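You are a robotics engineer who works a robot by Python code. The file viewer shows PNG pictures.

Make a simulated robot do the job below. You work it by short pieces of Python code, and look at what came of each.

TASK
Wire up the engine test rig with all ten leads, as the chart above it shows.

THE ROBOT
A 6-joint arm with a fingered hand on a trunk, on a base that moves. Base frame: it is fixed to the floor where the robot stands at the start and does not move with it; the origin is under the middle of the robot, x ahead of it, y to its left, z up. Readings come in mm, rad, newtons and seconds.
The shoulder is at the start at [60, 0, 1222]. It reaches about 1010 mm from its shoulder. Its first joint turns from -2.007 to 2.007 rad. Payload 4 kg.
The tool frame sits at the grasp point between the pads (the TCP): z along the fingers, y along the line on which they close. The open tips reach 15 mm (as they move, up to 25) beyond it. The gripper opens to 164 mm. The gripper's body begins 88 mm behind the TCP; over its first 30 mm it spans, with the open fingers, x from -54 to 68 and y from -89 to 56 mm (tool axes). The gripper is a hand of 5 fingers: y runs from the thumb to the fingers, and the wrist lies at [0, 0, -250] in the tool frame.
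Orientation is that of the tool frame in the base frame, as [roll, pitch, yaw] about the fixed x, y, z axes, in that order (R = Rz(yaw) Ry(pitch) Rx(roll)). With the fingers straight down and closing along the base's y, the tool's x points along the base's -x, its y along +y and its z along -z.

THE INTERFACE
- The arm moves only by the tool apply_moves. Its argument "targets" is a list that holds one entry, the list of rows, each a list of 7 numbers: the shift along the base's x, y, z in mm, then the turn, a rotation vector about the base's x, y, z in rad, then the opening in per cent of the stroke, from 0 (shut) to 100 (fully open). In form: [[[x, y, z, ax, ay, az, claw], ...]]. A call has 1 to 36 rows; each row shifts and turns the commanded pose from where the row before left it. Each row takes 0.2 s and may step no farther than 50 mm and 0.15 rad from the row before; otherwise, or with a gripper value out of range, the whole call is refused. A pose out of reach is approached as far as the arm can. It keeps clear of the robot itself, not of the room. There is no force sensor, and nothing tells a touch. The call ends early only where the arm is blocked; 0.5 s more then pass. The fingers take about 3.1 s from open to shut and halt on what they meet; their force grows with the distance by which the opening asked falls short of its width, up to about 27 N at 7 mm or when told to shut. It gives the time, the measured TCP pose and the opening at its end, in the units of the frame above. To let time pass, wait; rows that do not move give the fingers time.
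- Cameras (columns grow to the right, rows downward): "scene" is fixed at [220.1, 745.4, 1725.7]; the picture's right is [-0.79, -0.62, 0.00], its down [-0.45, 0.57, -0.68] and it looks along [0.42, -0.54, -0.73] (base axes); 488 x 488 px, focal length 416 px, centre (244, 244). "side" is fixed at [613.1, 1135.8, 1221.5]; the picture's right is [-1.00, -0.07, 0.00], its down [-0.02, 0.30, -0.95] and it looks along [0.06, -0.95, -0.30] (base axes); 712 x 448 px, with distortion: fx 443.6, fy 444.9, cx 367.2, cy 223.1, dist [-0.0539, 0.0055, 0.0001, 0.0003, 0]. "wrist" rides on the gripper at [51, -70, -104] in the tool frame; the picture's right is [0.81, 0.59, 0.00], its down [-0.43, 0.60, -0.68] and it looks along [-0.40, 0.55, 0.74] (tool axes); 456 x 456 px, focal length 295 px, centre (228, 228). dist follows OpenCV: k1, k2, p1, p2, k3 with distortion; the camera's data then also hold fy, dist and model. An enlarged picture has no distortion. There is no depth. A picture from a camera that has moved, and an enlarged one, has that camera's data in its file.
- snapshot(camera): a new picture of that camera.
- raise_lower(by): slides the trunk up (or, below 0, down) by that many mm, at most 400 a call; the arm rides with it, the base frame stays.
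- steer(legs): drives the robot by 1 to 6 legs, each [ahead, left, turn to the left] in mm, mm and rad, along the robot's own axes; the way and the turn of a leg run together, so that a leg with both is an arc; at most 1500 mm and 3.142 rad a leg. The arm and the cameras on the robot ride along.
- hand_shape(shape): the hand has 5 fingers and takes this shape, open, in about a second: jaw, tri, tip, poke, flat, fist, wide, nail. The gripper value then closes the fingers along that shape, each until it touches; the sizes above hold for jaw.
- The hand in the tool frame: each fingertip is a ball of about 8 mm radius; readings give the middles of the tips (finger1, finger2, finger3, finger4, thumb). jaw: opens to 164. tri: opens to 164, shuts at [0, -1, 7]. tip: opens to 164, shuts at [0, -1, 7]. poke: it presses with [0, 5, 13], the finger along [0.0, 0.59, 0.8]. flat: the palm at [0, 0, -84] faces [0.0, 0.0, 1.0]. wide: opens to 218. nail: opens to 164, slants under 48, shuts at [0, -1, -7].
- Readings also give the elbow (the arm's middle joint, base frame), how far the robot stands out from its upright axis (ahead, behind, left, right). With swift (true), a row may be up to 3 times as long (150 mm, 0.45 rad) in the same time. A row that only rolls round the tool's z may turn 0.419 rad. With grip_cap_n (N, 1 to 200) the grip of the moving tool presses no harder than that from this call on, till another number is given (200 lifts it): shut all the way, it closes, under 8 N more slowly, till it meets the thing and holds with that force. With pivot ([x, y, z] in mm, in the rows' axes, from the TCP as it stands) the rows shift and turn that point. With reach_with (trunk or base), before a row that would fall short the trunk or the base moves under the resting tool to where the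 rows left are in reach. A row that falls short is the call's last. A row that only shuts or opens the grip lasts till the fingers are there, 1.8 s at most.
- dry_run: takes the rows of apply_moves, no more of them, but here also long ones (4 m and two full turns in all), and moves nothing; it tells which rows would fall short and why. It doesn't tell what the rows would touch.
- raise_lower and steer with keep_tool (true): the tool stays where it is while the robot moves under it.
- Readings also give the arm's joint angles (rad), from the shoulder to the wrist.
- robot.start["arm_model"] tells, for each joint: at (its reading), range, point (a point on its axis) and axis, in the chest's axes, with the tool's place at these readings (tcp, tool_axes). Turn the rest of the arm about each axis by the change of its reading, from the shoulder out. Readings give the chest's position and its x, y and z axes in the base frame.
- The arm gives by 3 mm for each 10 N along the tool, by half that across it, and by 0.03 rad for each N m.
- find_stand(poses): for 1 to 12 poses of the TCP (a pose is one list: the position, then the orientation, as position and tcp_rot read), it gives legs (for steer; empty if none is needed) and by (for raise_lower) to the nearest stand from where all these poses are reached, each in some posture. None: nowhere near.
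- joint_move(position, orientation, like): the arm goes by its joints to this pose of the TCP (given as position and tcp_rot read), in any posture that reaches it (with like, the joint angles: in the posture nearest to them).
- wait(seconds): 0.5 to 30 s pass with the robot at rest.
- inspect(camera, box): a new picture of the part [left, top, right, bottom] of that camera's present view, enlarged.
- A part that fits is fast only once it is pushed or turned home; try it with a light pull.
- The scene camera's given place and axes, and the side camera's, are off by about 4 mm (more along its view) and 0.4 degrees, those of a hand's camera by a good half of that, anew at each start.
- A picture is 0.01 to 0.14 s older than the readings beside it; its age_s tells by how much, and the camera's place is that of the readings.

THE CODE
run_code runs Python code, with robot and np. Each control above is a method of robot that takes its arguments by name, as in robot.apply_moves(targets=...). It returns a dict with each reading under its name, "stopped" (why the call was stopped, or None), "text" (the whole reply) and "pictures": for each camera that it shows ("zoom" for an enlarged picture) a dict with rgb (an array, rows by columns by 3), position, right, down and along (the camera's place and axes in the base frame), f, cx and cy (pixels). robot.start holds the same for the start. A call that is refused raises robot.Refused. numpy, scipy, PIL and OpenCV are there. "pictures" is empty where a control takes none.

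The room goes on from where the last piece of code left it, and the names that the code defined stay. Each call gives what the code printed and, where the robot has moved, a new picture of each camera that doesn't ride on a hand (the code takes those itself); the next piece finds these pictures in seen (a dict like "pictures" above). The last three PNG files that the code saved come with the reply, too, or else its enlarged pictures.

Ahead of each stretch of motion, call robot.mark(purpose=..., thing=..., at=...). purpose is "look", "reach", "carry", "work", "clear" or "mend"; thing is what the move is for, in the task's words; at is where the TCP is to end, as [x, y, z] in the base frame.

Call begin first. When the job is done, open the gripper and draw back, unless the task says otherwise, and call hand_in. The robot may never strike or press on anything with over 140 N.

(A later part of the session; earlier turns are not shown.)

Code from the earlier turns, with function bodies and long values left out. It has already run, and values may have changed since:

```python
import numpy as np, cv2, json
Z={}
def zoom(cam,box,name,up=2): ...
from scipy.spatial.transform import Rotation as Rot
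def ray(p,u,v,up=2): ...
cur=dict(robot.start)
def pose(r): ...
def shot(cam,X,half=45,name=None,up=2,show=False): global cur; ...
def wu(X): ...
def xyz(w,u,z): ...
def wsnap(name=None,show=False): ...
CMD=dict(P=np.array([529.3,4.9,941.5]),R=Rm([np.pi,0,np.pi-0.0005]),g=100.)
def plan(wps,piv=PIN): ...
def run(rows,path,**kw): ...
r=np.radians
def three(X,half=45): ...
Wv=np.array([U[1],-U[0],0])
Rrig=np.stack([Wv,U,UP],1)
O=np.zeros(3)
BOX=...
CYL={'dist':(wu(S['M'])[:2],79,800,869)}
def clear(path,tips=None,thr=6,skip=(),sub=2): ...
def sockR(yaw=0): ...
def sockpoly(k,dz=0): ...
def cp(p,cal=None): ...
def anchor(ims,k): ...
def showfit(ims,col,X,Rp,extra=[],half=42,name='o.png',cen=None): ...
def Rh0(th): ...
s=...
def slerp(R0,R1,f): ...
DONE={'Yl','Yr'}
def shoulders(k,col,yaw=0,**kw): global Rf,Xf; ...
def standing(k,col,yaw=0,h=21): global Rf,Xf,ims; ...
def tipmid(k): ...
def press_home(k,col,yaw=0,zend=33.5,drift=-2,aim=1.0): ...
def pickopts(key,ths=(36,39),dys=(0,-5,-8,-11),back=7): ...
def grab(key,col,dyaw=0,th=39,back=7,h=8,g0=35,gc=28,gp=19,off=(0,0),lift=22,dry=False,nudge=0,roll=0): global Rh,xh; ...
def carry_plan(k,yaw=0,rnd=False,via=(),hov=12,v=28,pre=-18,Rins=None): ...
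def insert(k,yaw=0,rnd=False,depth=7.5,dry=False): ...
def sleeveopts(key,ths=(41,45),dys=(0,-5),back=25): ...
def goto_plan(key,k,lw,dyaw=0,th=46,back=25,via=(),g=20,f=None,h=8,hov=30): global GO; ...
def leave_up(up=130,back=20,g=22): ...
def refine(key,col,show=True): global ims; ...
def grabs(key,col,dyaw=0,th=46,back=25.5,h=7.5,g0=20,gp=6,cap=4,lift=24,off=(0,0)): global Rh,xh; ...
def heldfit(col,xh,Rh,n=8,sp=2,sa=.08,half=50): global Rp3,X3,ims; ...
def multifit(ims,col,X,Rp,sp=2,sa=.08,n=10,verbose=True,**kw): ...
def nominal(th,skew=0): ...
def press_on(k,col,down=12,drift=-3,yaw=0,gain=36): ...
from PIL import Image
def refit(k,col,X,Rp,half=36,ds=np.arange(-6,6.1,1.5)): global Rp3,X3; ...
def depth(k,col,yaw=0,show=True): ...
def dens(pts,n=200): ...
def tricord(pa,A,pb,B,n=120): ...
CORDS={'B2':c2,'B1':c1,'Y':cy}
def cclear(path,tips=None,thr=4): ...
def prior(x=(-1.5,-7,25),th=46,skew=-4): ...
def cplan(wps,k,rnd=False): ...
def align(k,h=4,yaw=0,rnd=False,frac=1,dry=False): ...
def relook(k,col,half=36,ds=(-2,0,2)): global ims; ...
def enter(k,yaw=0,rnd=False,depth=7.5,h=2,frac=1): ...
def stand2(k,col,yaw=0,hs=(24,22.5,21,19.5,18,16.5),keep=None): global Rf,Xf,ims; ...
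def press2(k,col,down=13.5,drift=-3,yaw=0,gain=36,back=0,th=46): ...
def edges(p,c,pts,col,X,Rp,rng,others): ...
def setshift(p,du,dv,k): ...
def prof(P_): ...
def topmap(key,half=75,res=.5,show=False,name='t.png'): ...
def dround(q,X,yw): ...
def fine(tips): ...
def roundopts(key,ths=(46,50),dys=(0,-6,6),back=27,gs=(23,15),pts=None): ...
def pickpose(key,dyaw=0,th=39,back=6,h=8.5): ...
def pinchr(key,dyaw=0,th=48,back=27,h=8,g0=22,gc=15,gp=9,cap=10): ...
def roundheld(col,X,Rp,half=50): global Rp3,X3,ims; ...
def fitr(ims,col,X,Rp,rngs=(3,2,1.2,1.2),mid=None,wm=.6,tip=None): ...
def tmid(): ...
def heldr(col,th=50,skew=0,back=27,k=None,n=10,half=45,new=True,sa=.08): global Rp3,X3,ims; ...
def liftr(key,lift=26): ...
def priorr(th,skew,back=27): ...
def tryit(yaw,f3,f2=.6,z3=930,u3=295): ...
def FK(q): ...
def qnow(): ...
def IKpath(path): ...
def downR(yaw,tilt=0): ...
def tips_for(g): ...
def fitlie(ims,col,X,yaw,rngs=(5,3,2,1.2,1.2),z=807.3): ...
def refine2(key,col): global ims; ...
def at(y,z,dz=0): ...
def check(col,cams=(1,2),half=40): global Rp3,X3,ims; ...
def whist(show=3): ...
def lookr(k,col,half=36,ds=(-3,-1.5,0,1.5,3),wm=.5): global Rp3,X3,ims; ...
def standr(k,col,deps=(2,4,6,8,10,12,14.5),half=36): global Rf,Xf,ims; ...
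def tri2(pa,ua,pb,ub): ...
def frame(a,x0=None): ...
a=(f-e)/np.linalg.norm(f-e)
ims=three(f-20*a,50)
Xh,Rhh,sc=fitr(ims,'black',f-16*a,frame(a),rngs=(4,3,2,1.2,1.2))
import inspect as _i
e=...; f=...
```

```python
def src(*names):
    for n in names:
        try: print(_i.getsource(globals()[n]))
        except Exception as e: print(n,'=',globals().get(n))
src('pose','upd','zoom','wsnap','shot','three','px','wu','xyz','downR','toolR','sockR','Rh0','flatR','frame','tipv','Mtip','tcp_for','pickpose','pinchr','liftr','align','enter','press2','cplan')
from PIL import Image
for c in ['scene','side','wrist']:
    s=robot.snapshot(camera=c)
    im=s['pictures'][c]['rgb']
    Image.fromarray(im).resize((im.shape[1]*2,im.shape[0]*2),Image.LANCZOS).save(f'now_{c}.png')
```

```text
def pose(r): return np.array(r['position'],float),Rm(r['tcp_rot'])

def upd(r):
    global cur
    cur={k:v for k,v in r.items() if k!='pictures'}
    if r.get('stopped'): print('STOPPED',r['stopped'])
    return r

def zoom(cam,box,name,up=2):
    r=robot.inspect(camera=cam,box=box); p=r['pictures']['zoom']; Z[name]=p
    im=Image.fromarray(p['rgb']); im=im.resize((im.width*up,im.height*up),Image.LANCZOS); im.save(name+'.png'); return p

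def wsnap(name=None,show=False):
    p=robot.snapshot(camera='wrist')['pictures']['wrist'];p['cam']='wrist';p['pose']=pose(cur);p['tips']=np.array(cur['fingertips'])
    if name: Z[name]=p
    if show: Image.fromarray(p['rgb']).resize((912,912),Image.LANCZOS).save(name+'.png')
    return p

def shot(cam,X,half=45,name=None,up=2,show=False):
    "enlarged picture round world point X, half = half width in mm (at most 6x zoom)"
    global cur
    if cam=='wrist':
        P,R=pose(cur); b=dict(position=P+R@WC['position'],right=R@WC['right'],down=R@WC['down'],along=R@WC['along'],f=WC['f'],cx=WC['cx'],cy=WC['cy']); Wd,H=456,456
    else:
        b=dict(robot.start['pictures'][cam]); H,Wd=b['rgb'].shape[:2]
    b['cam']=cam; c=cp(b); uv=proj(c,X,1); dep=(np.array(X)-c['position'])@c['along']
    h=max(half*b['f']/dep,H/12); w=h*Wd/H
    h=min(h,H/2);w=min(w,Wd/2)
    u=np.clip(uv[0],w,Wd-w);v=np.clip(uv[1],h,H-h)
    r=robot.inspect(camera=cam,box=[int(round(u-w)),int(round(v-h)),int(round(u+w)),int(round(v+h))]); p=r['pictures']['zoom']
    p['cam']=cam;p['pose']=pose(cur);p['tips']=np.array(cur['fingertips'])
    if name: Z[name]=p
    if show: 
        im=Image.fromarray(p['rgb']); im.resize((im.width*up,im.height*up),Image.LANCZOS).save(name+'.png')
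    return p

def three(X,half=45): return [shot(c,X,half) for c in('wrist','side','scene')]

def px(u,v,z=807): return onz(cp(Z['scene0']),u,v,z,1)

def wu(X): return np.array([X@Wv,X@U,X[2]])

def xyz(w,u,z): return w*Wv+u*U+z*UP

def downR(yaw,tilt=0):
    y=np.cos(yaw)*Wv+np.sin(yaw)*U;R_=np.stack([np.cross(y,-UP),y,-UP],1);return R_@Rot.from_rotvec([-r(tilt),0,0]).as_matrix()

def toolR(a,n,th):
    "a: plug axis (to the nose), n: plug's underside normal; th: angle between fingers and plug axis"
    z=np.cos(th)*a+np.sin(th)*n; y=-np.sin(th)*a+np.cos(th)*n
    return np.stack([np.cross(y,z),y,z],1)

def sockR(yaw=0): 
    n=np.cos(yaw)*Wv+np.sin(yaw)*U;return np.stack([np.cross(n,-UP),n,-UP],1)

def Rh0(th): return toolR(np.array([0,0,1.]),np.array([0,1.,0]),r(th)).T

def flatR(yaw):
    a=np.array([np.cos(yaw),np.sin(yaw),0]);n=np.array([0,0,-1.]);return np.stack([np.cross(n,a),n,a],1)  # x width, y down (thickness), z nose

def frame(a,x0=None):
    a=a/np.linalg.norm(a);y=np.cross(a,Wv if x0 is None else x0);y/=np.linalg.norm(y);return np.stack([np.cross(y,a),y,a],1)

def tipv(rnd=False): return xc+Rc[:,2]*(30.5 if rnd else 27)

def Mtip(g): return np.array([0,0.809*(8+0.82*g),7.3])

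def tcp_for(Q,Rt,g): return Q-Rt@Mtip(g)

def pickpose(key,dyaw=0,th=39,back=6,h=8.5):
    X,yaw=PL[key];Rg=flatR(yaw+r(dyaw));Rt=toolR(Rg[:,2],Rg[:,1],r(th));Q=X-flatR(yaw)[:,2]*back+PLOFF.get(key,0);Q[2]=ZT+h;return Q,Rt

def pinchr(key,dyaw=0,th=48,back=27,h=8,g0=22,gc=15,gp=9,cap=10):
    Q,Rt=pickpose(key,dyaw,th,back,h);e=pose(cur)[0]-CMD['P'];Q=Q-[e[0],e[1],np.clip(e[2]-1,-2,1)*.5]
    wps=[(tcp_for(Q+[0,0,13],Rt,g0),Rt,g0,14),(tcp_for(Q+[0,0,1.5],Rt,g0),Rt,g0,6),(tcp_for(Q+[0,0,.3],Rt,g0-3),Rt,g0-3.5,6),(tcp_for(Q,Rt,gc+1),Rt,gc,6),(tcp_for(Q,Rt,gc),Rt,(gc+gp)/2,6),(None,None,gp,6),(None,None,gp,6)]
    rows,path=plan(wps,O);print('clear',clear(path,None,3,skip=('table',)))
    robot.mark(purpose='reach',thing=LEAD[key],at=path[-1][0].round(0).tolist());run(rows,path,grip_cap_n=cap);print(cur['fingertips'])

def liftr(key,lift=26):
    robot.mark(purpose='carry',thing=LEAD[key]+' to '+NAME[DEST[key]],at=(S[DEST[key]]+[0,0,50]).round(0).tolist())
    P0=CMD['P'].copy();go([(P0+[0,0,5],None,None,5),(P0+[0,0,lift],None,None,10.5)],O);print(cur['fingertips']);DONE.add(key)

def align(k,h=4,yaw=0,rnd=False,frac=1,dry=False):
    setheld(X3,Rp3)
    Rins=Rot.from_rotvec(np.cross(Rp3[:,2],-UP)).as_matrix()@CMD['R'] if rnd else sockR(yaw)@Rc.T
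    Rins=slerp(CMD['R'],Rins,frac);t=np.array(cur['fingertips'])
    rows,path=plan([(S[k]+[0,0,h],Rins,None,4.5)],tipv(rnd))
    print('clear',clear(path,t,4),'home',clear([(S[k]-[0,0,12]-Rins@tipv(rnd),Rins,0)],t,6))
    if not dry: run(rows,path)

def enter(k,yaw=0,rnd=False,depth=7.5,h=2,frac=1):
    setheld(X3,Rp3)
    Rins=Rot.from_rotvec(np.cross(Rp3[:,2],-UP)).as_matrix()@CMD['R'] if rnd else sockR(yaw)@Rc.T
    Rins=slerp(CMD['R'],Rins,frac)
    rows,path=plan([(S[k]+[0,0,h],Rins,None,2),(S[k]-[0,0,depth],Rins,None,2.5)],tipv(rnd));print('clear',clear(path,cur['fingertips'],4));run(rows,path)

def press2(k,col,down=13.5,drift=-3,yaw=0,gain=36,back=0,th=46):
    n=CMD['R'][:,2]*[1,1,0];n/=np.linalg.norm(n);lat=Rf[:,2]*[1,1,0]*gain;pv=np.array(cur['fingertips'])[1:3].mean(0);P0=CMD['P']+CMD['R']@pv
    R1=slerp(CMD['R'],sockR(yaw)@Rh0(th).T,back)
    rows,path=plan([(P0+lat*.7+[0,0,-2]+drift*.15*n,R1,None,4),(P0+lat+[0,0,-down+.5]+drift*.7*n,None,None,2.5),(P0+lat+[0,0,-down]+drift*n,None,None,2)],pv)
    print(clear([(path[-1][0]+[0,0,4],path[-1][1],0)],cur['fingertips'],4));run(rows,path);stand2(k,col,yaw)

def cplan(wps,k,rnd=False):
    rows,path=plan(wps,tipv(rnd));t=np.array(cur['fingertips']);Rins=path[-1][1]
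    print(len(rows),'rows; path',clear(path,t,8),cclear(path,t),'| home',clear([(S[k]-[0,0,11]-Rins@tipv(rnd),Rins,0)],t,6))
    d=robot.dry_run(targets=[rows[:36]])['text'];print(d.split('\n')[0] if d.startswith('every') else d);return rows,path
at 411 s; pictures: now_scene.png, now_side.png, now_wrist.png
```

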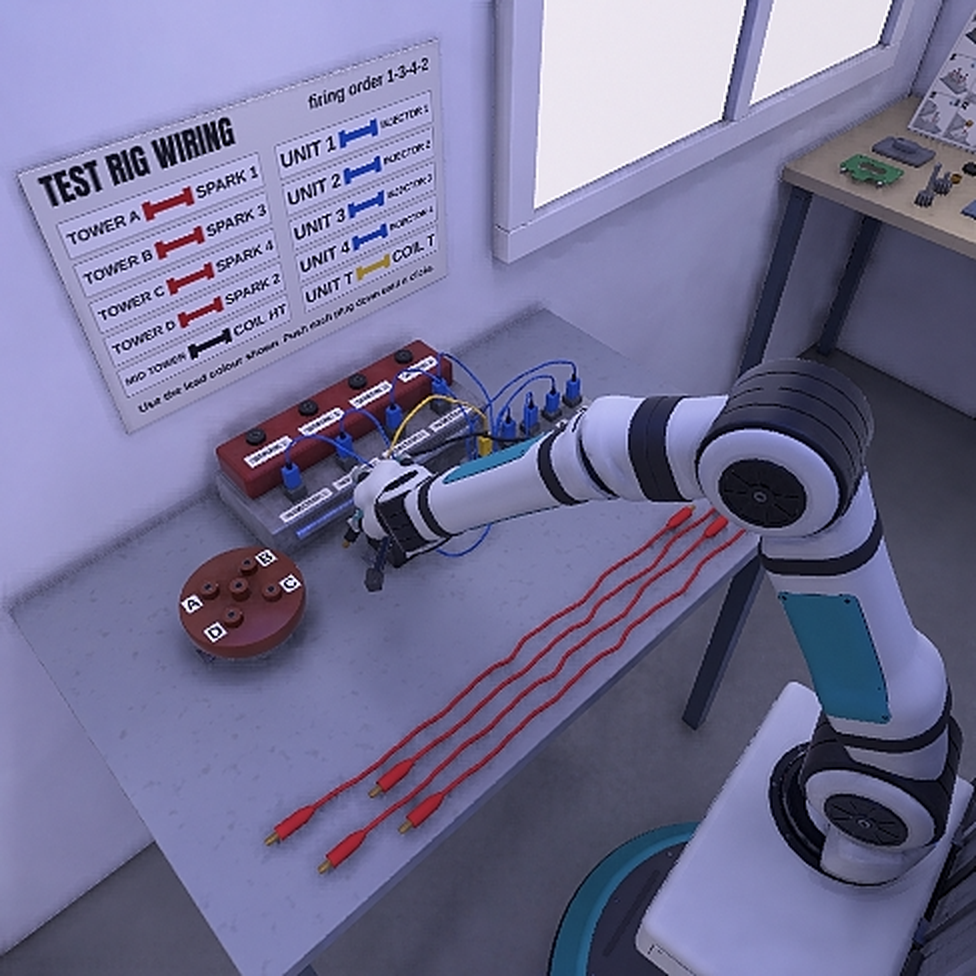

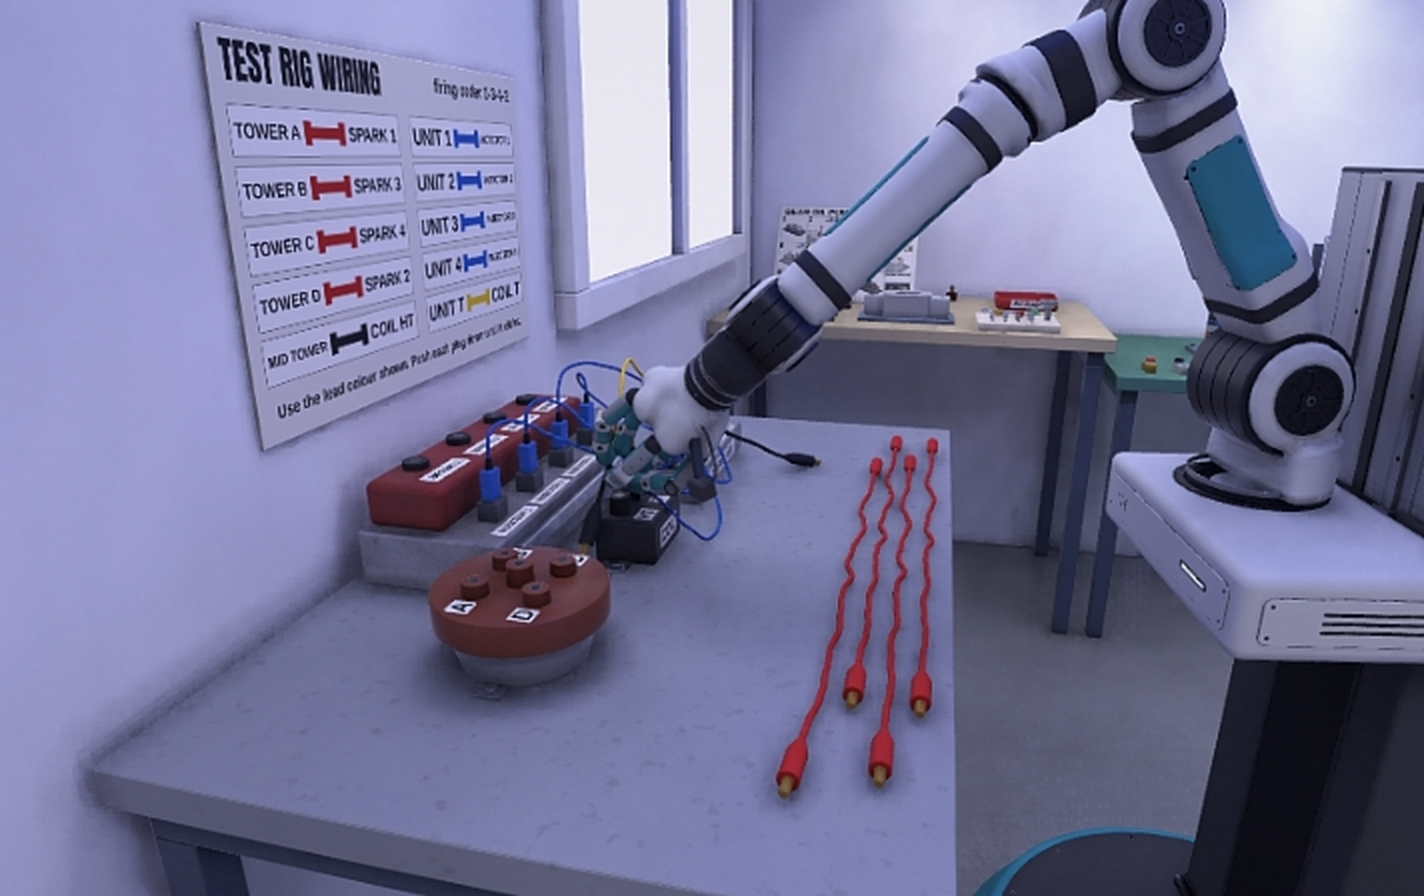

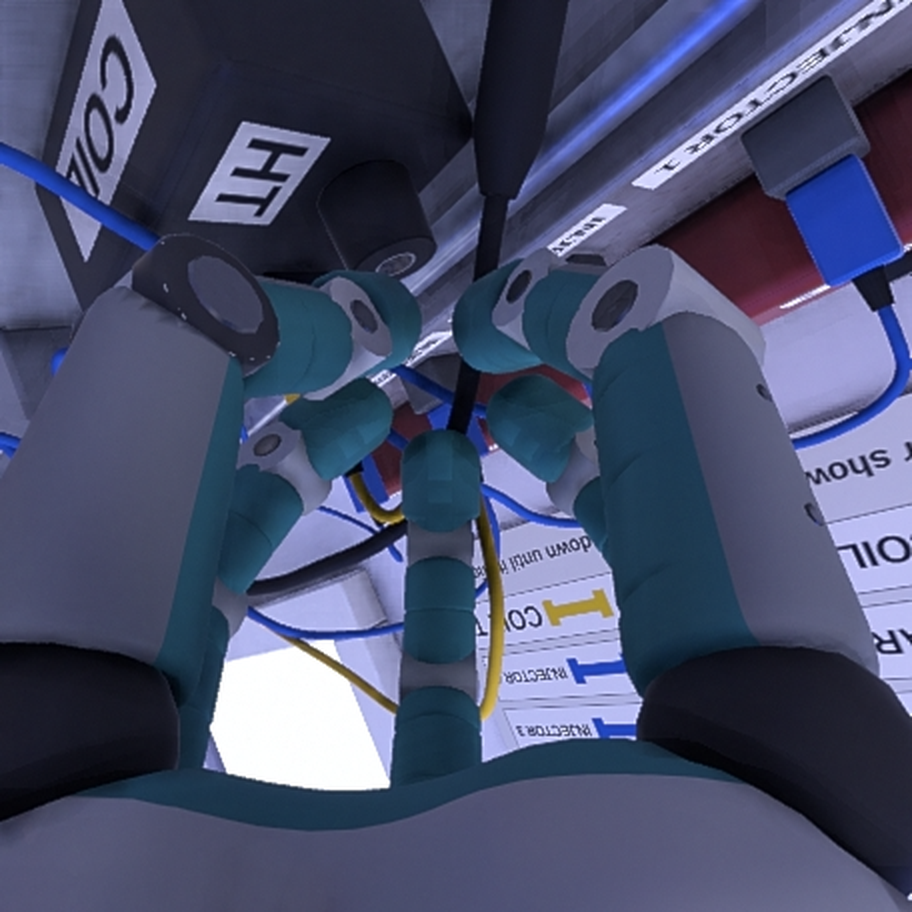

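```python
Xc=xyz(765,370,890)
a=shot('side',Xc,90,'sA',show=True);b=shot('scene',Xc,130,'sB',show=True)
print(BOX,CYL,list(CORDS))
P,R=pose(cur)
for t in cur['fingertips']: print(wu(P+R@np.array(t)))
print(wu(R[:,2]),wu(R[:,1]))
```

```text
{'table': ([390, -215, 700], [1010, 805, 799.2]), 'wall': (array([1007.7, -500.7,  699.7]), array([1097.7,  999.3, 1499.7])), 'cover': (array([893.7, 106.3, 860.7]), array([982.7, 483.3, 911. ])), 'block': (array([825.7,  96.3, 799.7]), array([989.7, 493.3, 861. ])), 'rail': (array([810.7, 119.3, 833.7]), array([826.7, 467.3, 850.7])), 'coil': (array([702.7, 284.3, 799.7]), array([771.7, 384.3, 848.9])), 'unit': (array([705.2, -51.7, 799.7]), array([778.7, 197.3, 837.7])), 'sI1': (array([855.8, 414.3, 859.9]), array([880.8, 443.3, 881.9])), 'sI2': (array([855.6, 324.3, 860. ]), array([880.6, 353.3, 882. ])), 'sI3': (array([855.6, 234.4, 860. ]), array([880.6, 263.4, 882. ])), 'sI4': (array([855.6, 144.6, 859.9]), array([880.6, 173.6, 881.9])), 'sCT': (array([739.7, 295.2, 843.6]), array([764.7, 324.2, 865.6])), 'sUT': (array([741.5, 155.6, 831.8]), array([766.5, 184.6, 853.8])), 'sU2': (array([741.4, 107.6, 831.8]), array([766.4, 136.6, 853.8])), 'sU4': (array([741.4,  59.7, 831.8]), array([766.4,  88.7, 853.8])), 'sU1': (array([741.3,  11.9, 831.8]), array([766.3,  40.9, 853.8])), 'sU3': (array([741.4, -36. , 831.8]), array([766.4,  -7. , 853.8])), 'pUT': (array([747. , 160.1, 853.8]), array([761. , 180.1, 885.8])), 'pCT': (array([745.2, 299.7, 865.6]), array([759.2, 319.7, 897.6])), 'pU3': (array([746.9, -31.5, 853.8]), array([760.9, -11.5, 885.8])), 'pI3': (array([861.1, 238.9, 882. ]), array([875.1, 258.9, 914. ])), 'pI1': (array([861.3, 418.8, 881.9]), array([875.3, 438.8, 913.9])), 'pU1': (array([746.8,  16.4, 853.8]), array([760.8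,  36.4, 885.8])), 'pU2': (array([746.9, 112.1, 853.8]), array([760.9, 132.1, 885.8])), 'pI2': (array([861.1, 328.8, 882. ]), array([875.1, 348.8, 914. ])), 'pI4': (array([861.1, 149.1, 881.9]), array([875.1, 169.1, 913.9])), 'pU4': (array([746.9,  64.2, 853.8]), array([760.9,  84.2, 885.8]))} {'dist': (array([764.8, 578.4]), 79, 800, 868.5), 'sA': (array([793.2, 606.6]), 13, np.float64(859.1319798761427), np.float64(881.1319798761427)), 'sB': (array([793.1, 550.1]), 13, np.float64(859.1393226320512), np.float64(881.1393226320512)), 'sC': (array([736.3, 550.2]), 13, np.float64(859.1241691905191), np.float64(881.1241691905191)), 'sD': (array([736.4, 606.7]), 13, np.float64(859.07849777917), np.float64(881.07849777917)), 'sM': (array([764.8, 578.4]), 13, np.float64(865.1420776731247), np.float64(887.1420776731247)), 'sS1': (array([954.6, 428.4]), 13, np.float64(895.9750160932141), np.float64(917.9750160932141)), 'sS2': (array([954.2, 338.8]), 13, np.float64(896.1210220038703), np.float64(918.1210220038703)), 'sS3': (array([954.1, 248.9]), 13, np.float64(896.0717805599901), np.float64(918.0717805599901)), 'sS4': (array([954. , 158.9]), 13, np.float64(896.022439529976), np.float64(918.022439529976)), 'sHT': (array([752.4, 357.7]), 13, np.float64(847.5248256011056), np.float64(869.5248256011056)), 'rUT': (array([754. , 170.1]), 4, np.float64(853.7963366419625), np.float64(899.7963366419625)), 'rCT': (array([752.2, 309.7]), 4, np.float64(865.640409195514), np.float64(911.640409195514)), 'rU3': (array([753.9, -21.5]), 4, np.float64(853.7576630423122), np.float64(899.7576630423122)), 'rI3': (array([868.1, 248.9]), 4, np.float64(881.9546779929184), np.float64(927.9546779929184)), 'rI1': (array([868.3, 428.8]), 4, np.float64(881.8861144343024), np.float64(927.8861144343024)), 'rU1':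 (array([753.8,  26.4]), 4, np.float64(853.8295723335405), np.float64(899.8295723335405)), 'rU2': (array([753.9, 122.1]), 4, np.float64(853.7923173144179), np.float64(899.7923173144179)), 'rI2': (array([868.1, 338.8]), 4, np.float64(882.0392819952459), np.float64(928.0392819952459)), 'rI4': (array([868.1, 159.1]), 4, np.float64(881.9259241537106), np.float64(927.9259241537106)), 'rU4': (array([753.9,  74.2]), 4, np.float64(853.7942949804883), np.float64(899.7942949804883))} ['B1', 'Y', 'B2', 'B3']
[748.8 380.2 900.4]
[760.  369.2 916.3]
[751.9 347.7 918. ]
[734.6 343.4 900.6]
[733.  364.9 888.5]
[ 0.7 -0.3 -0.7] [ 0.6 -0.2  0.7]
at 411 s; pictures: sA.png, sB.png
```

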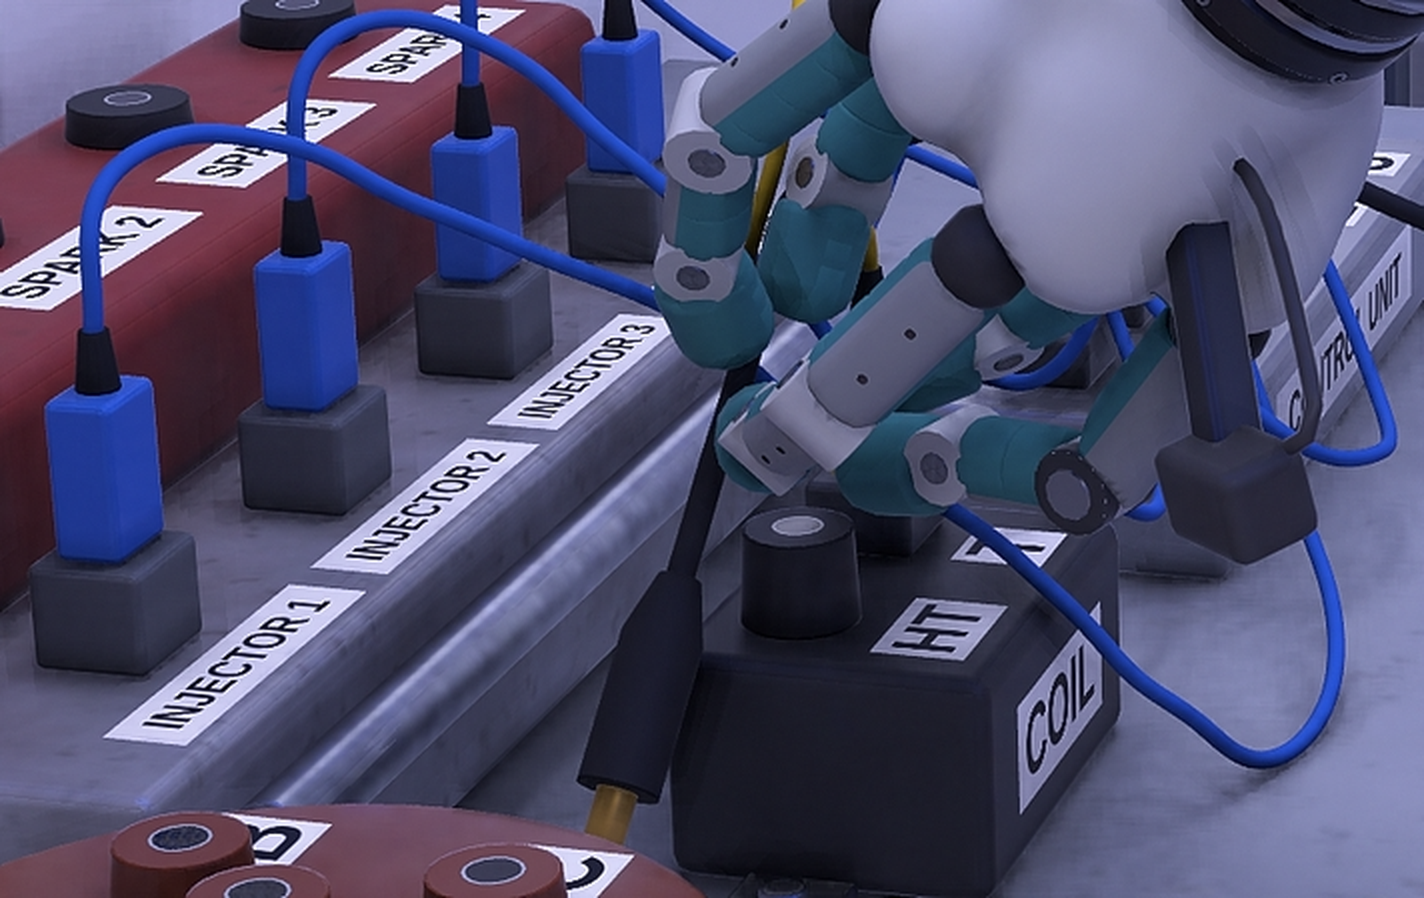

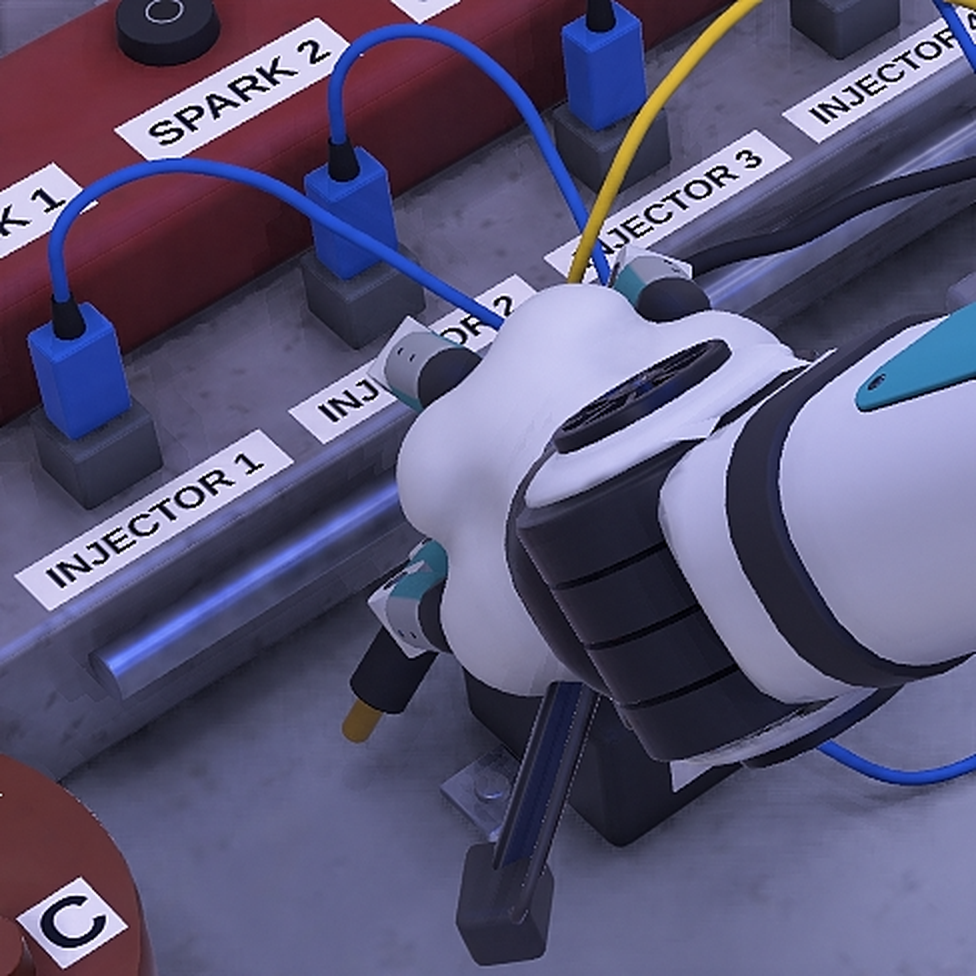

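```python
def HR(hd,lean): return sockR(r(hd))@Rh0(lean).T
R1=HR(-90,25);print(wu(R1[:,2]).round(2).tolist(),wu(R1[:,1]).round(2).tolist())
def V23(g): return np.array([0,0.809*(8+.82*g),7.])
C0=xyz(764.5,366,886)
print('Y',np.array([wu(x) for x in CORDS['Y'][::12]]).round(0).tolist())
for hd,ln in[(-90,25),(-90,32),(-75,25),(-75,32),(-100,30)]:
    R1=HR(hd,ln)
    pre=C0+xyz(0,10,24)-R1@V23(22);fin=C0+xyz(0,-3,-5)-R1@V23(22)
    path=[(pre,R1,22),(fin,R1,22)]
    print(hd,ln,clear(path,None,8),cclear(path,None,8))
    rows,path=plan([(pre,R1,22,20)],O);print(len(rows),np.degrees(IKpath(path)[[0,len(path)//2,-1]]).round(0).tolist(),clear(path,None,8),cclear(path,None,6))
```

```text
[0.0, -0.42, -0.91] [0.0, -0.91, 0.42]
Y [[752.0, 310.0, 910.0], [757.0, 320.0, 929.0], [765.0, 336.0, 924.0], [751.0, 340.0, 953.0], [745.0, 334.0, 970.0], [746.0, 320.0, 987.0], [751.0, 303.0, 1000.0], [758.0, 277.0, 1005.0], [768.0, 244.0, 1000.0], [772.0, 209.0, 971.0], [767.0, 182.0, 945.0], [757.0, 167.0, 920.0]]
-90 25 {'sHT/f3.7': (2.5, 1)} {'B2/f2': (-0.5, 1)}
10 [[-10.0, 25.0, 106.0, -70.0, 34.0, 100.0], [-12.0, 38.0, 80.0, -40.0, 61.0, 103.0], [-9.0, 51.0, 55.0, -24.0, 83.0, 113.0]] {} {'Y/f3': (-3.5, 0)}
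-90 32 {'sHT/f3.7': (2.5, 1)} {'B2/f2': (3.7, 1)}
10 [[-10.0, 25.0, 106.0, -71.0, 35.0, 102.0], [-13.0, 39.0, 80.0, -44.0, 63.0, 106.0], [-11.0, 54.0, 52.0, -30.0, 86.0, 115.0]] {} {'Y/f3': (-3.4, 0)}
-75 25 {'sHT/f3.7': (2.5, 1)} {'B2/f2': (6.5, 1)}
8 [[-10.0, 25.0, 106.0, -68.0, 34.0, 99.0], [-11.0, 35.0, 85.0, -40.0, 56.0, 97.0], [-10.0, 44.0, 67.0, -26.0, 73.0, 102.0]] {} {'Y/f3': (-3.6, 0)}
-75 32 {'coil/f4.7': (7.7, 1), 'sHT/f3.7': (2.5, 1), 'sHT/f4.7': (7.1, 1)} {}
8 [[-10.0, 25.0, 106.0, -70.0, 34.0, 100.0], [-13.0, 36.0, 86.0, -46.0, 57.0, 101.0], [-12.0, 46.0, 67.0, -33.0, 74.0, 107.0]] {} {'Y/f3': (-3.3, 0)}
-100 30 {'sHT/f3.7': (2.5, 1)} {'B2/f2': (-2.1, 1)}
11 [[-10.0, 25.0, 106.0, -71.0, 35.0, 102.0], [-13.0, 39.0, 80.0, -44.0, 63.0, 107.0], [-10.0, 60.0, 41.0, -26.0, 94.0, 120.0]] {} {'Y/f3': (-3.4, 0)}
at 411 s; pictures: none, as the robot has not moved
```

```python
R1=HR(-80,27);pre=C0+xyz(-3,16,26)-R1@V23(22)
mid=CMD['P']+xyz(-4,18,6)
rows,path=plan([(mid,slerp(CMD['R'],R1,.3),18,20),(pre,R1,22,20)],O);print(len(rows),clear(path,None,8),cclear(path,None,6));print(robot.dry_run(targets=[rows])['text'][:200])
robot.mark(purpose='mend',thing='black lead: take its cord just behind the hanging plug',at=pre.round(0).tolist())
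run(rows,path)
a=shot('side',Xc,75,'sA',show=True);b=shot('scene',Xc,110,'sB',show=True);wsnap('wA',True)
```

```text
9 {} {'Y/f3': (-1.7, 0)}
every row is in reach
fingertips at the last pose, as now bent (base frame): [[828.0, 282.0, 901.0], [821.0, 262.0, 911.0], [797.0, 262.0, 911.0], [790.0, 282.0, 900.0], [808.0, 295.0, 894.0]]
t 412.8 err [-2.4 -0.3  0.3] [0.21, 0.06, -0.4] w 36.1
at 413 s; pictures: scene, side, sA.png, sB.png, wA.png
```

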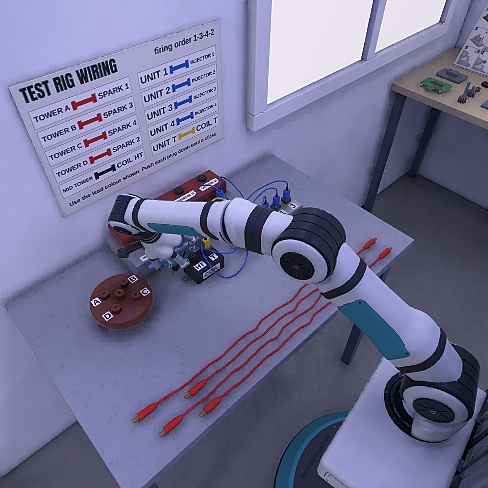

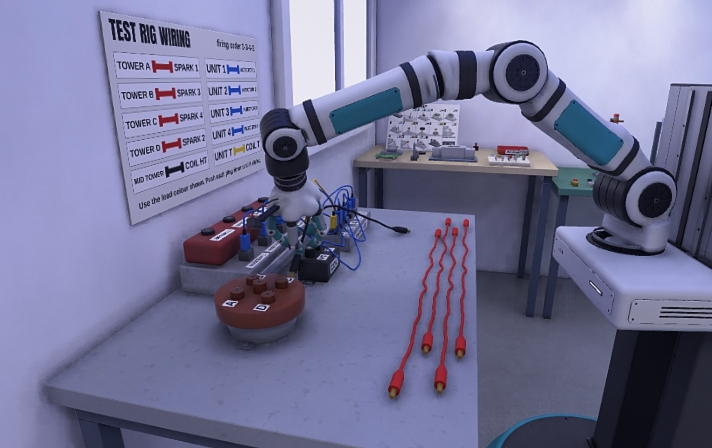

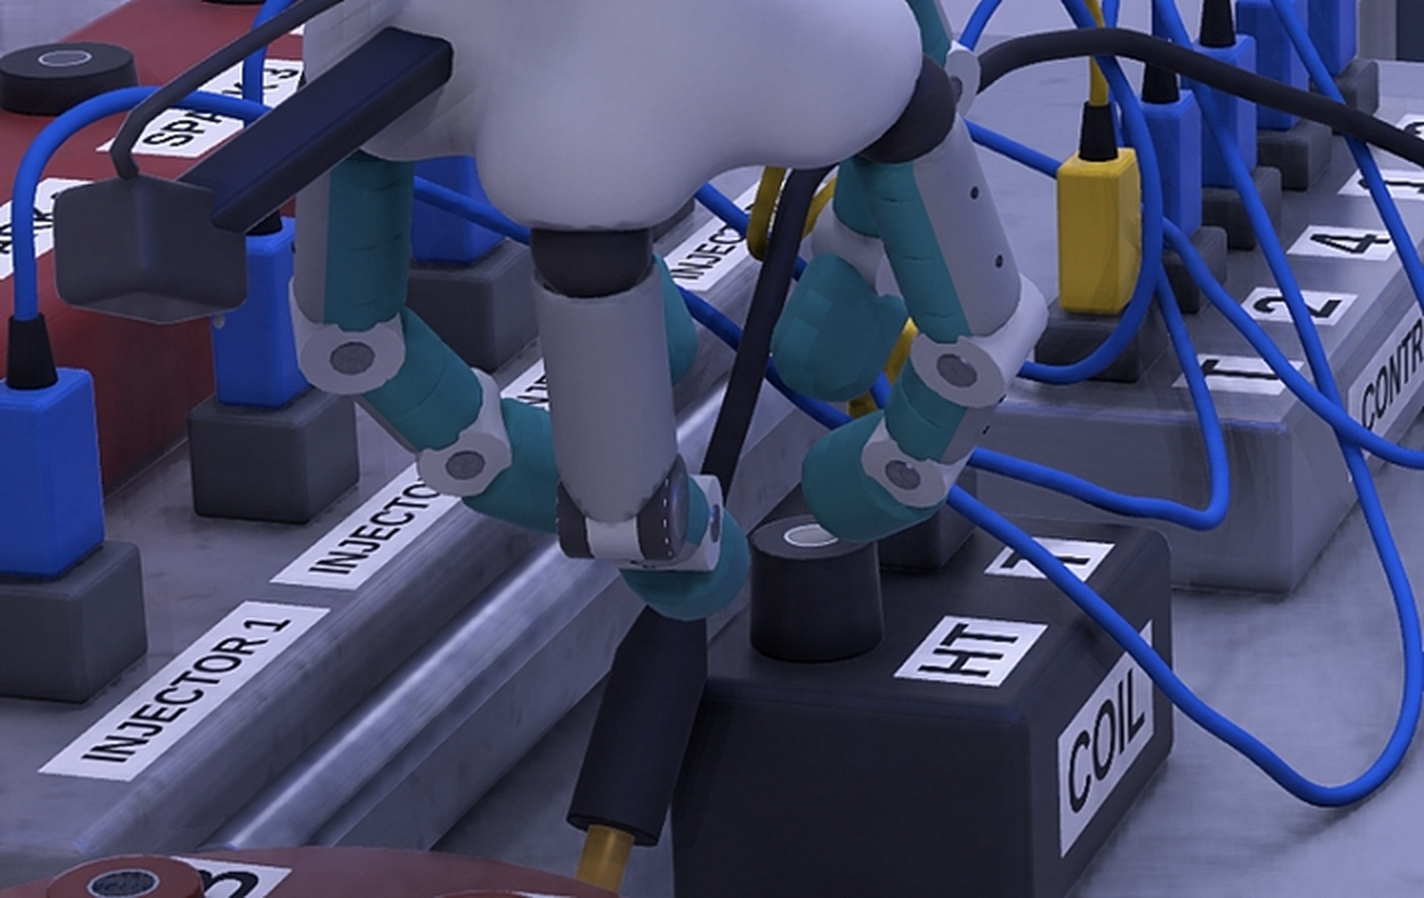

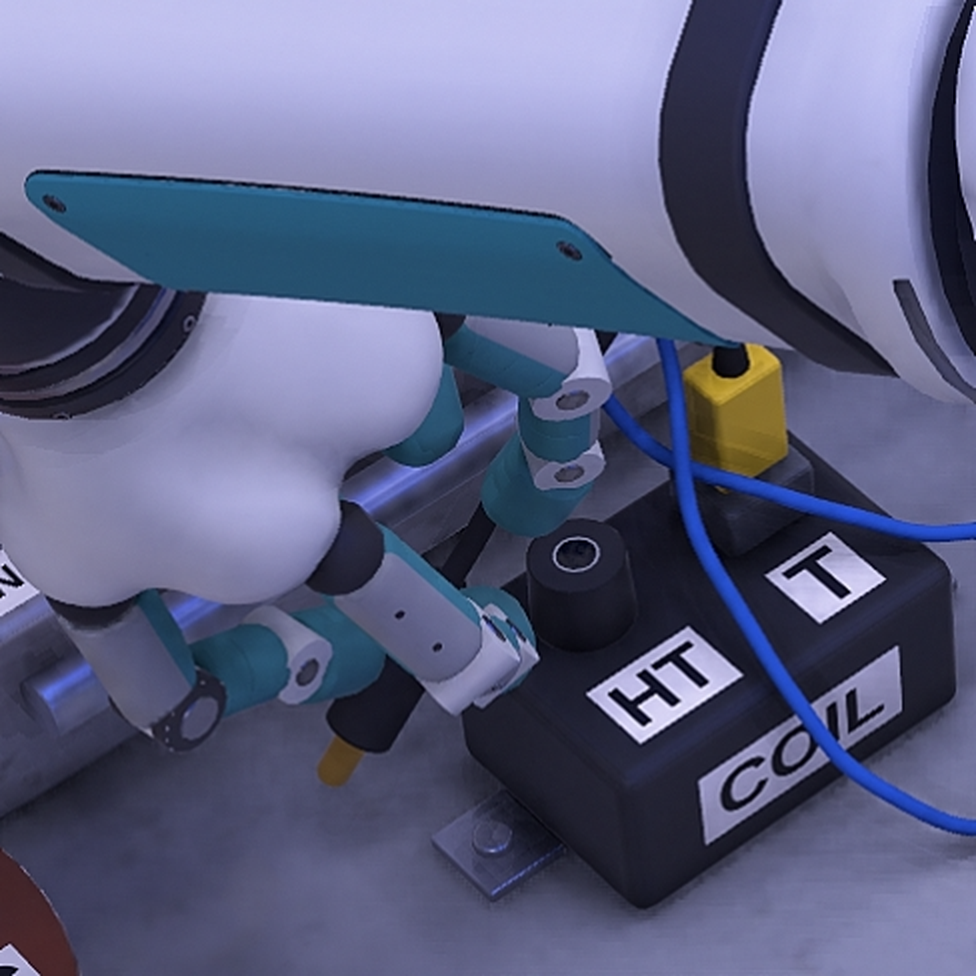

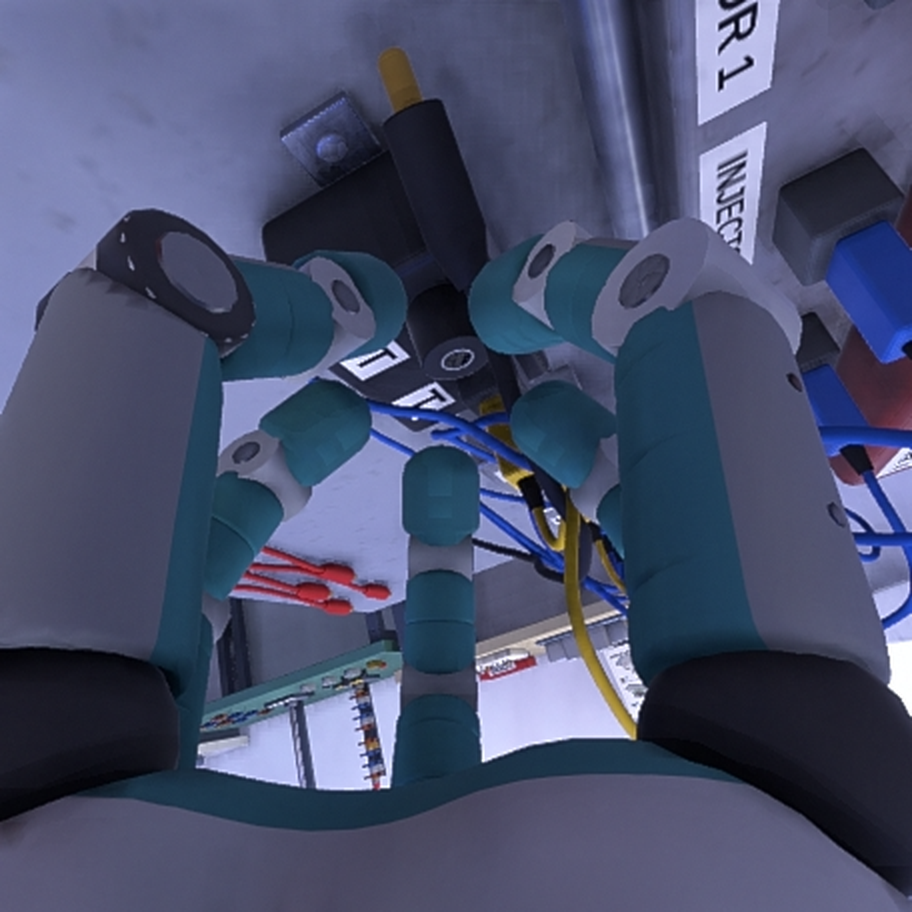

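```python
Xk=xyz(757,325,925)
shot('wrist',Xk,55,'wA',show=True);shot('side',Xk,40,'sA',show=True);shot('scene',xyz(700,200,900),200,'sB',show=True)
```

```text
at 413 s; pictures: wA.png, sA.png, sB.png
```

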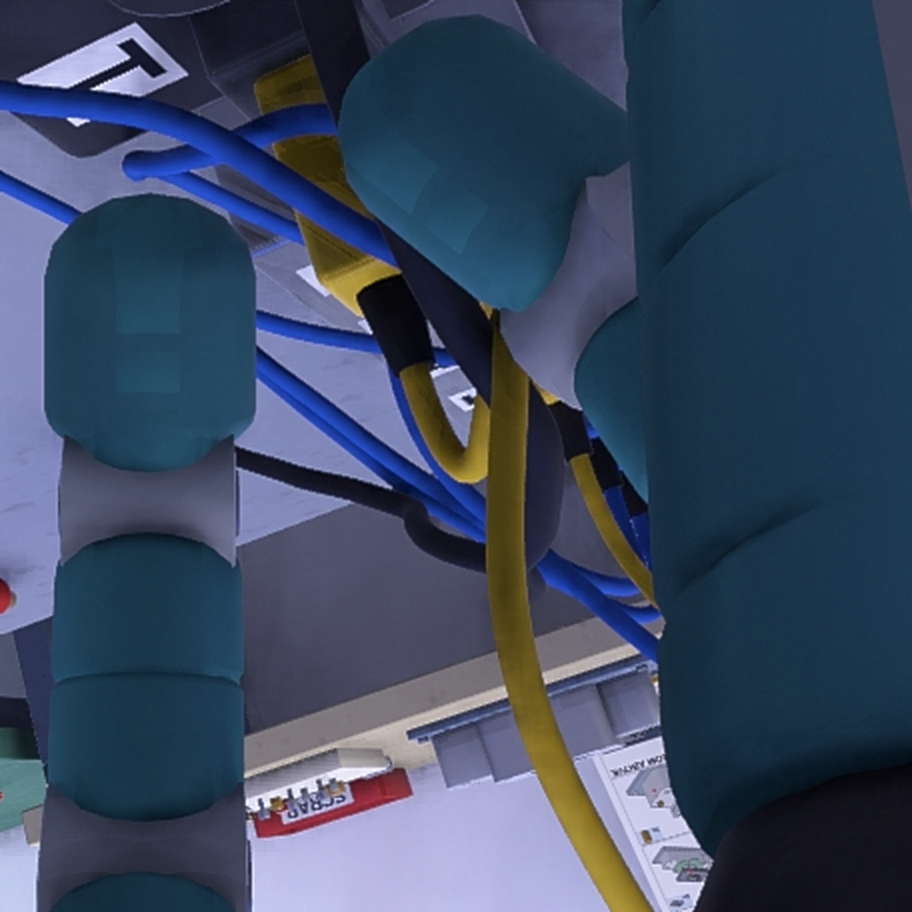

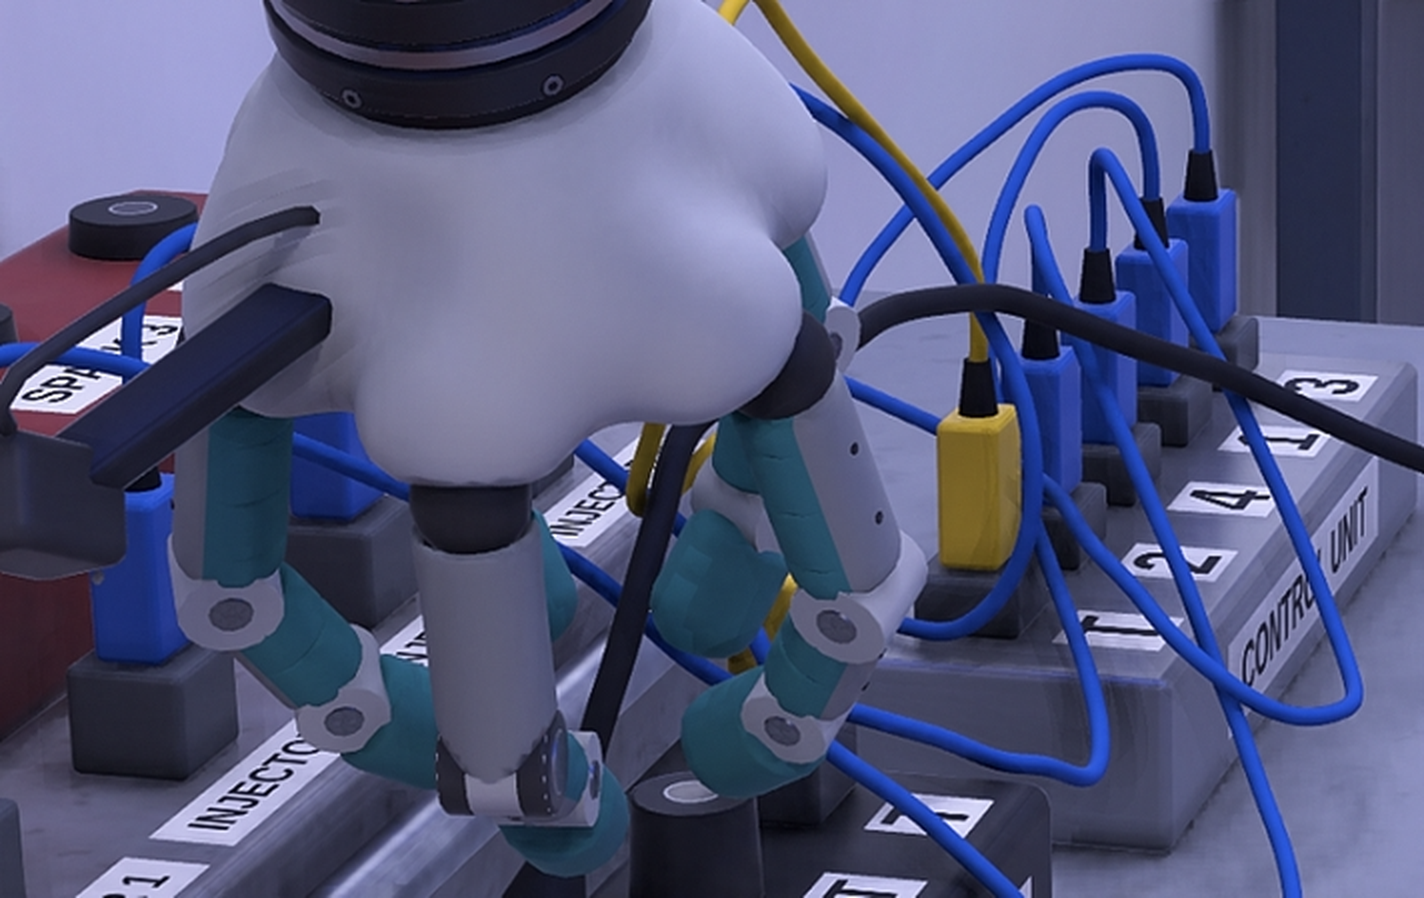

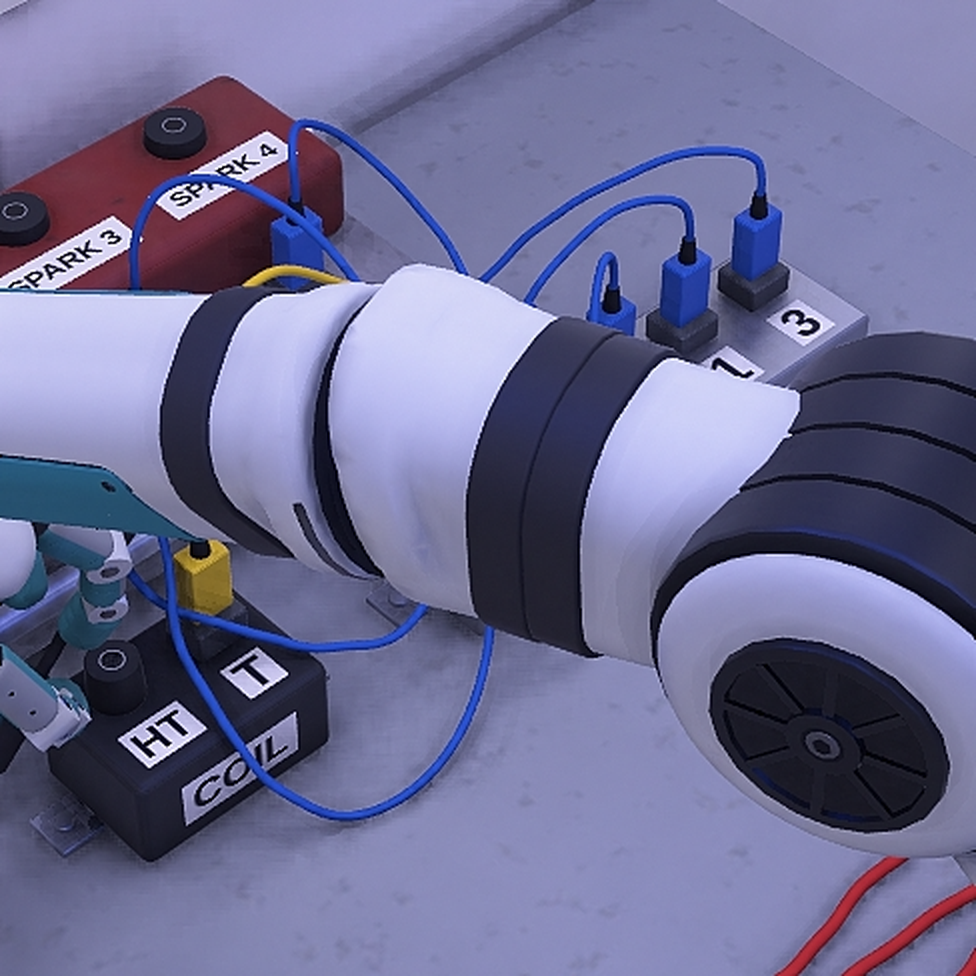

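```python
ims=three(Xh,50);anchor(ims,'HT')
best=None;rs=np.random.RandomState(0)
for i in range(10):
    X1,R1_,sc=fitr(ims,'black',Xh+rs.randn(3)*2*(i>0),Rot.from_rotvec(rs.randn(3)*.06*(i>0)).as_matrix()@Rhh,rngs=(5,3,2,1.2,1.2))
    if best is None or sum(sc)>best[0]: best=(sum(sc),X1,R1_,sc)
Xh,Rhh=best[1:3];print(best[3],wu(Xh),wu(Rhh[:,2]).round(2).tolist(),'cone',wu(Xh-29*Rhh[:,2]),'tip',wu(Xh+30.5*Rhh[:,2]))
showfit(ims,'black',Xh,Rhh,[sockpoly('HT')],half=50)
print([p.get('shift') for p in ims])
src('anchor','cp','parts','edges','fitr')
```

```text
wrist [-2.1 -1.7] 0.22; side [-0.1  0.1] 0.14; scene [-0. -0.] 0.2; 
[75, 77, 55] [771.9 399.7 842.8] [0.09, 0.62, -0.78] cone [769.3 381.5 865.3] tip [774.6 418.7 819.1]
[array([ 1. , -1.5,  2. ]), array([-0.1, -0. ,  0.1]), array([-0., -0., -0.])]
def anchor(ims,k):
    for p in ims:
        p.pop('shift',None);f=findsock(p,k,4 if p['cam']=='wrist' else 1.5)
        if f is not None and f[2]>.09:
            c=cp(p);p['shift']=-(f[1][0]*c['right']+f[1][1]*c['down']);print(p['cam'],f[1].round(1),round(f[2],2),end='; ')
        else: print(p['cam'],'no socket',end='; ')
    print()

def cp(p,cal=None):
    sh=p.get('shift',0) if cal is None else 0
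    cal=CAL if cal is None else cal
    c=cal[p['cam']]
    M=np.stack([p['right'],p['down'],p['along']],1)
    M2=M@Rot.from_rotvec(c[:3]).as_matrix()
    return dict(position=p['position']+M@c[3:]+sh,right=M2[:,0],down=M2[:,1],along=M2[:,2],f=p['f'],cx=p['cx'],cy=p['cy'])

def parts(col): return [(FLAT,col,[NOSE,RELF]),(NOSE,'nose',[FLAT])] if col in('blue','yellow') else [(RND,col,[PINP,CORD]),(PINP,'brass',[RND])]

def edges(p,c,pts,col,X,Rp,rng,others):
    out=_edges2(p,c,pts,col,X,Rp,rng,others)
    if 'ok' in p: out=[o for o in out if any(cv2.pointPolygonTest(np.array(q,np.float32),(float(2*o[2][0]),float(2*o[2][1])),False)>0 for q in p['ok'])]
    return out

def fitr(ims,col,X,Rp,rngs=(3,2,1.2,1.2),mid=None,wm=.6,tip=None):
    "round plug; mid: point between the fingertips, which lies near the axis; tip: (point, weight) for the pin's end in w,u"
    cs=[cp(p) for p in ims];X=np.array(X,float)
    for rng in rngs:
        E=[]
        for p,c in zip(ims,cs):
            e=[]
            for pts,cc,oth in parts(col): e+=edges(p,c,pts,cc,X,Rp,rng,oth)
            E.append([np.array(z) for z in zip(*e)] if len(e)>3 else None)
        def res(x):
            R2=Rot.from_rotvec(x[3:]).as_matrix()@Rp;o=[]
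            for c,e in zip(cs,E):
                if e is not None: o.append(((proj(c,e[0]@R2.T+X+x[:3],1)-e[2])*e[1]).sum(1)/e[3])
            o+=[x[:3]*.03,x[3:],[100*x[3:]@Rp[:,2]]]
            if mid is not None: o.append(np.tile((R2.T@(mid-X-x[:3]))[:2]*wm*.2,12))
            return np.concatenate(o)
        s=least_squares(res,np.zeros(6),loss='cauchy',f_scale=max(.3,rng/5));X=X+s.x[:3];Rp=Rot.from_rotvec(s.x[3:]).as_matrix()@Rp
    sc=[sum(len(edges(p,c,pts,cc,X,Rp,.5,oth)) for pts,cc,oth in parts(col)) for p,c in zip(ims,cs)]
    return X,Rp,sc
at 413 s; pictures: o.png
```

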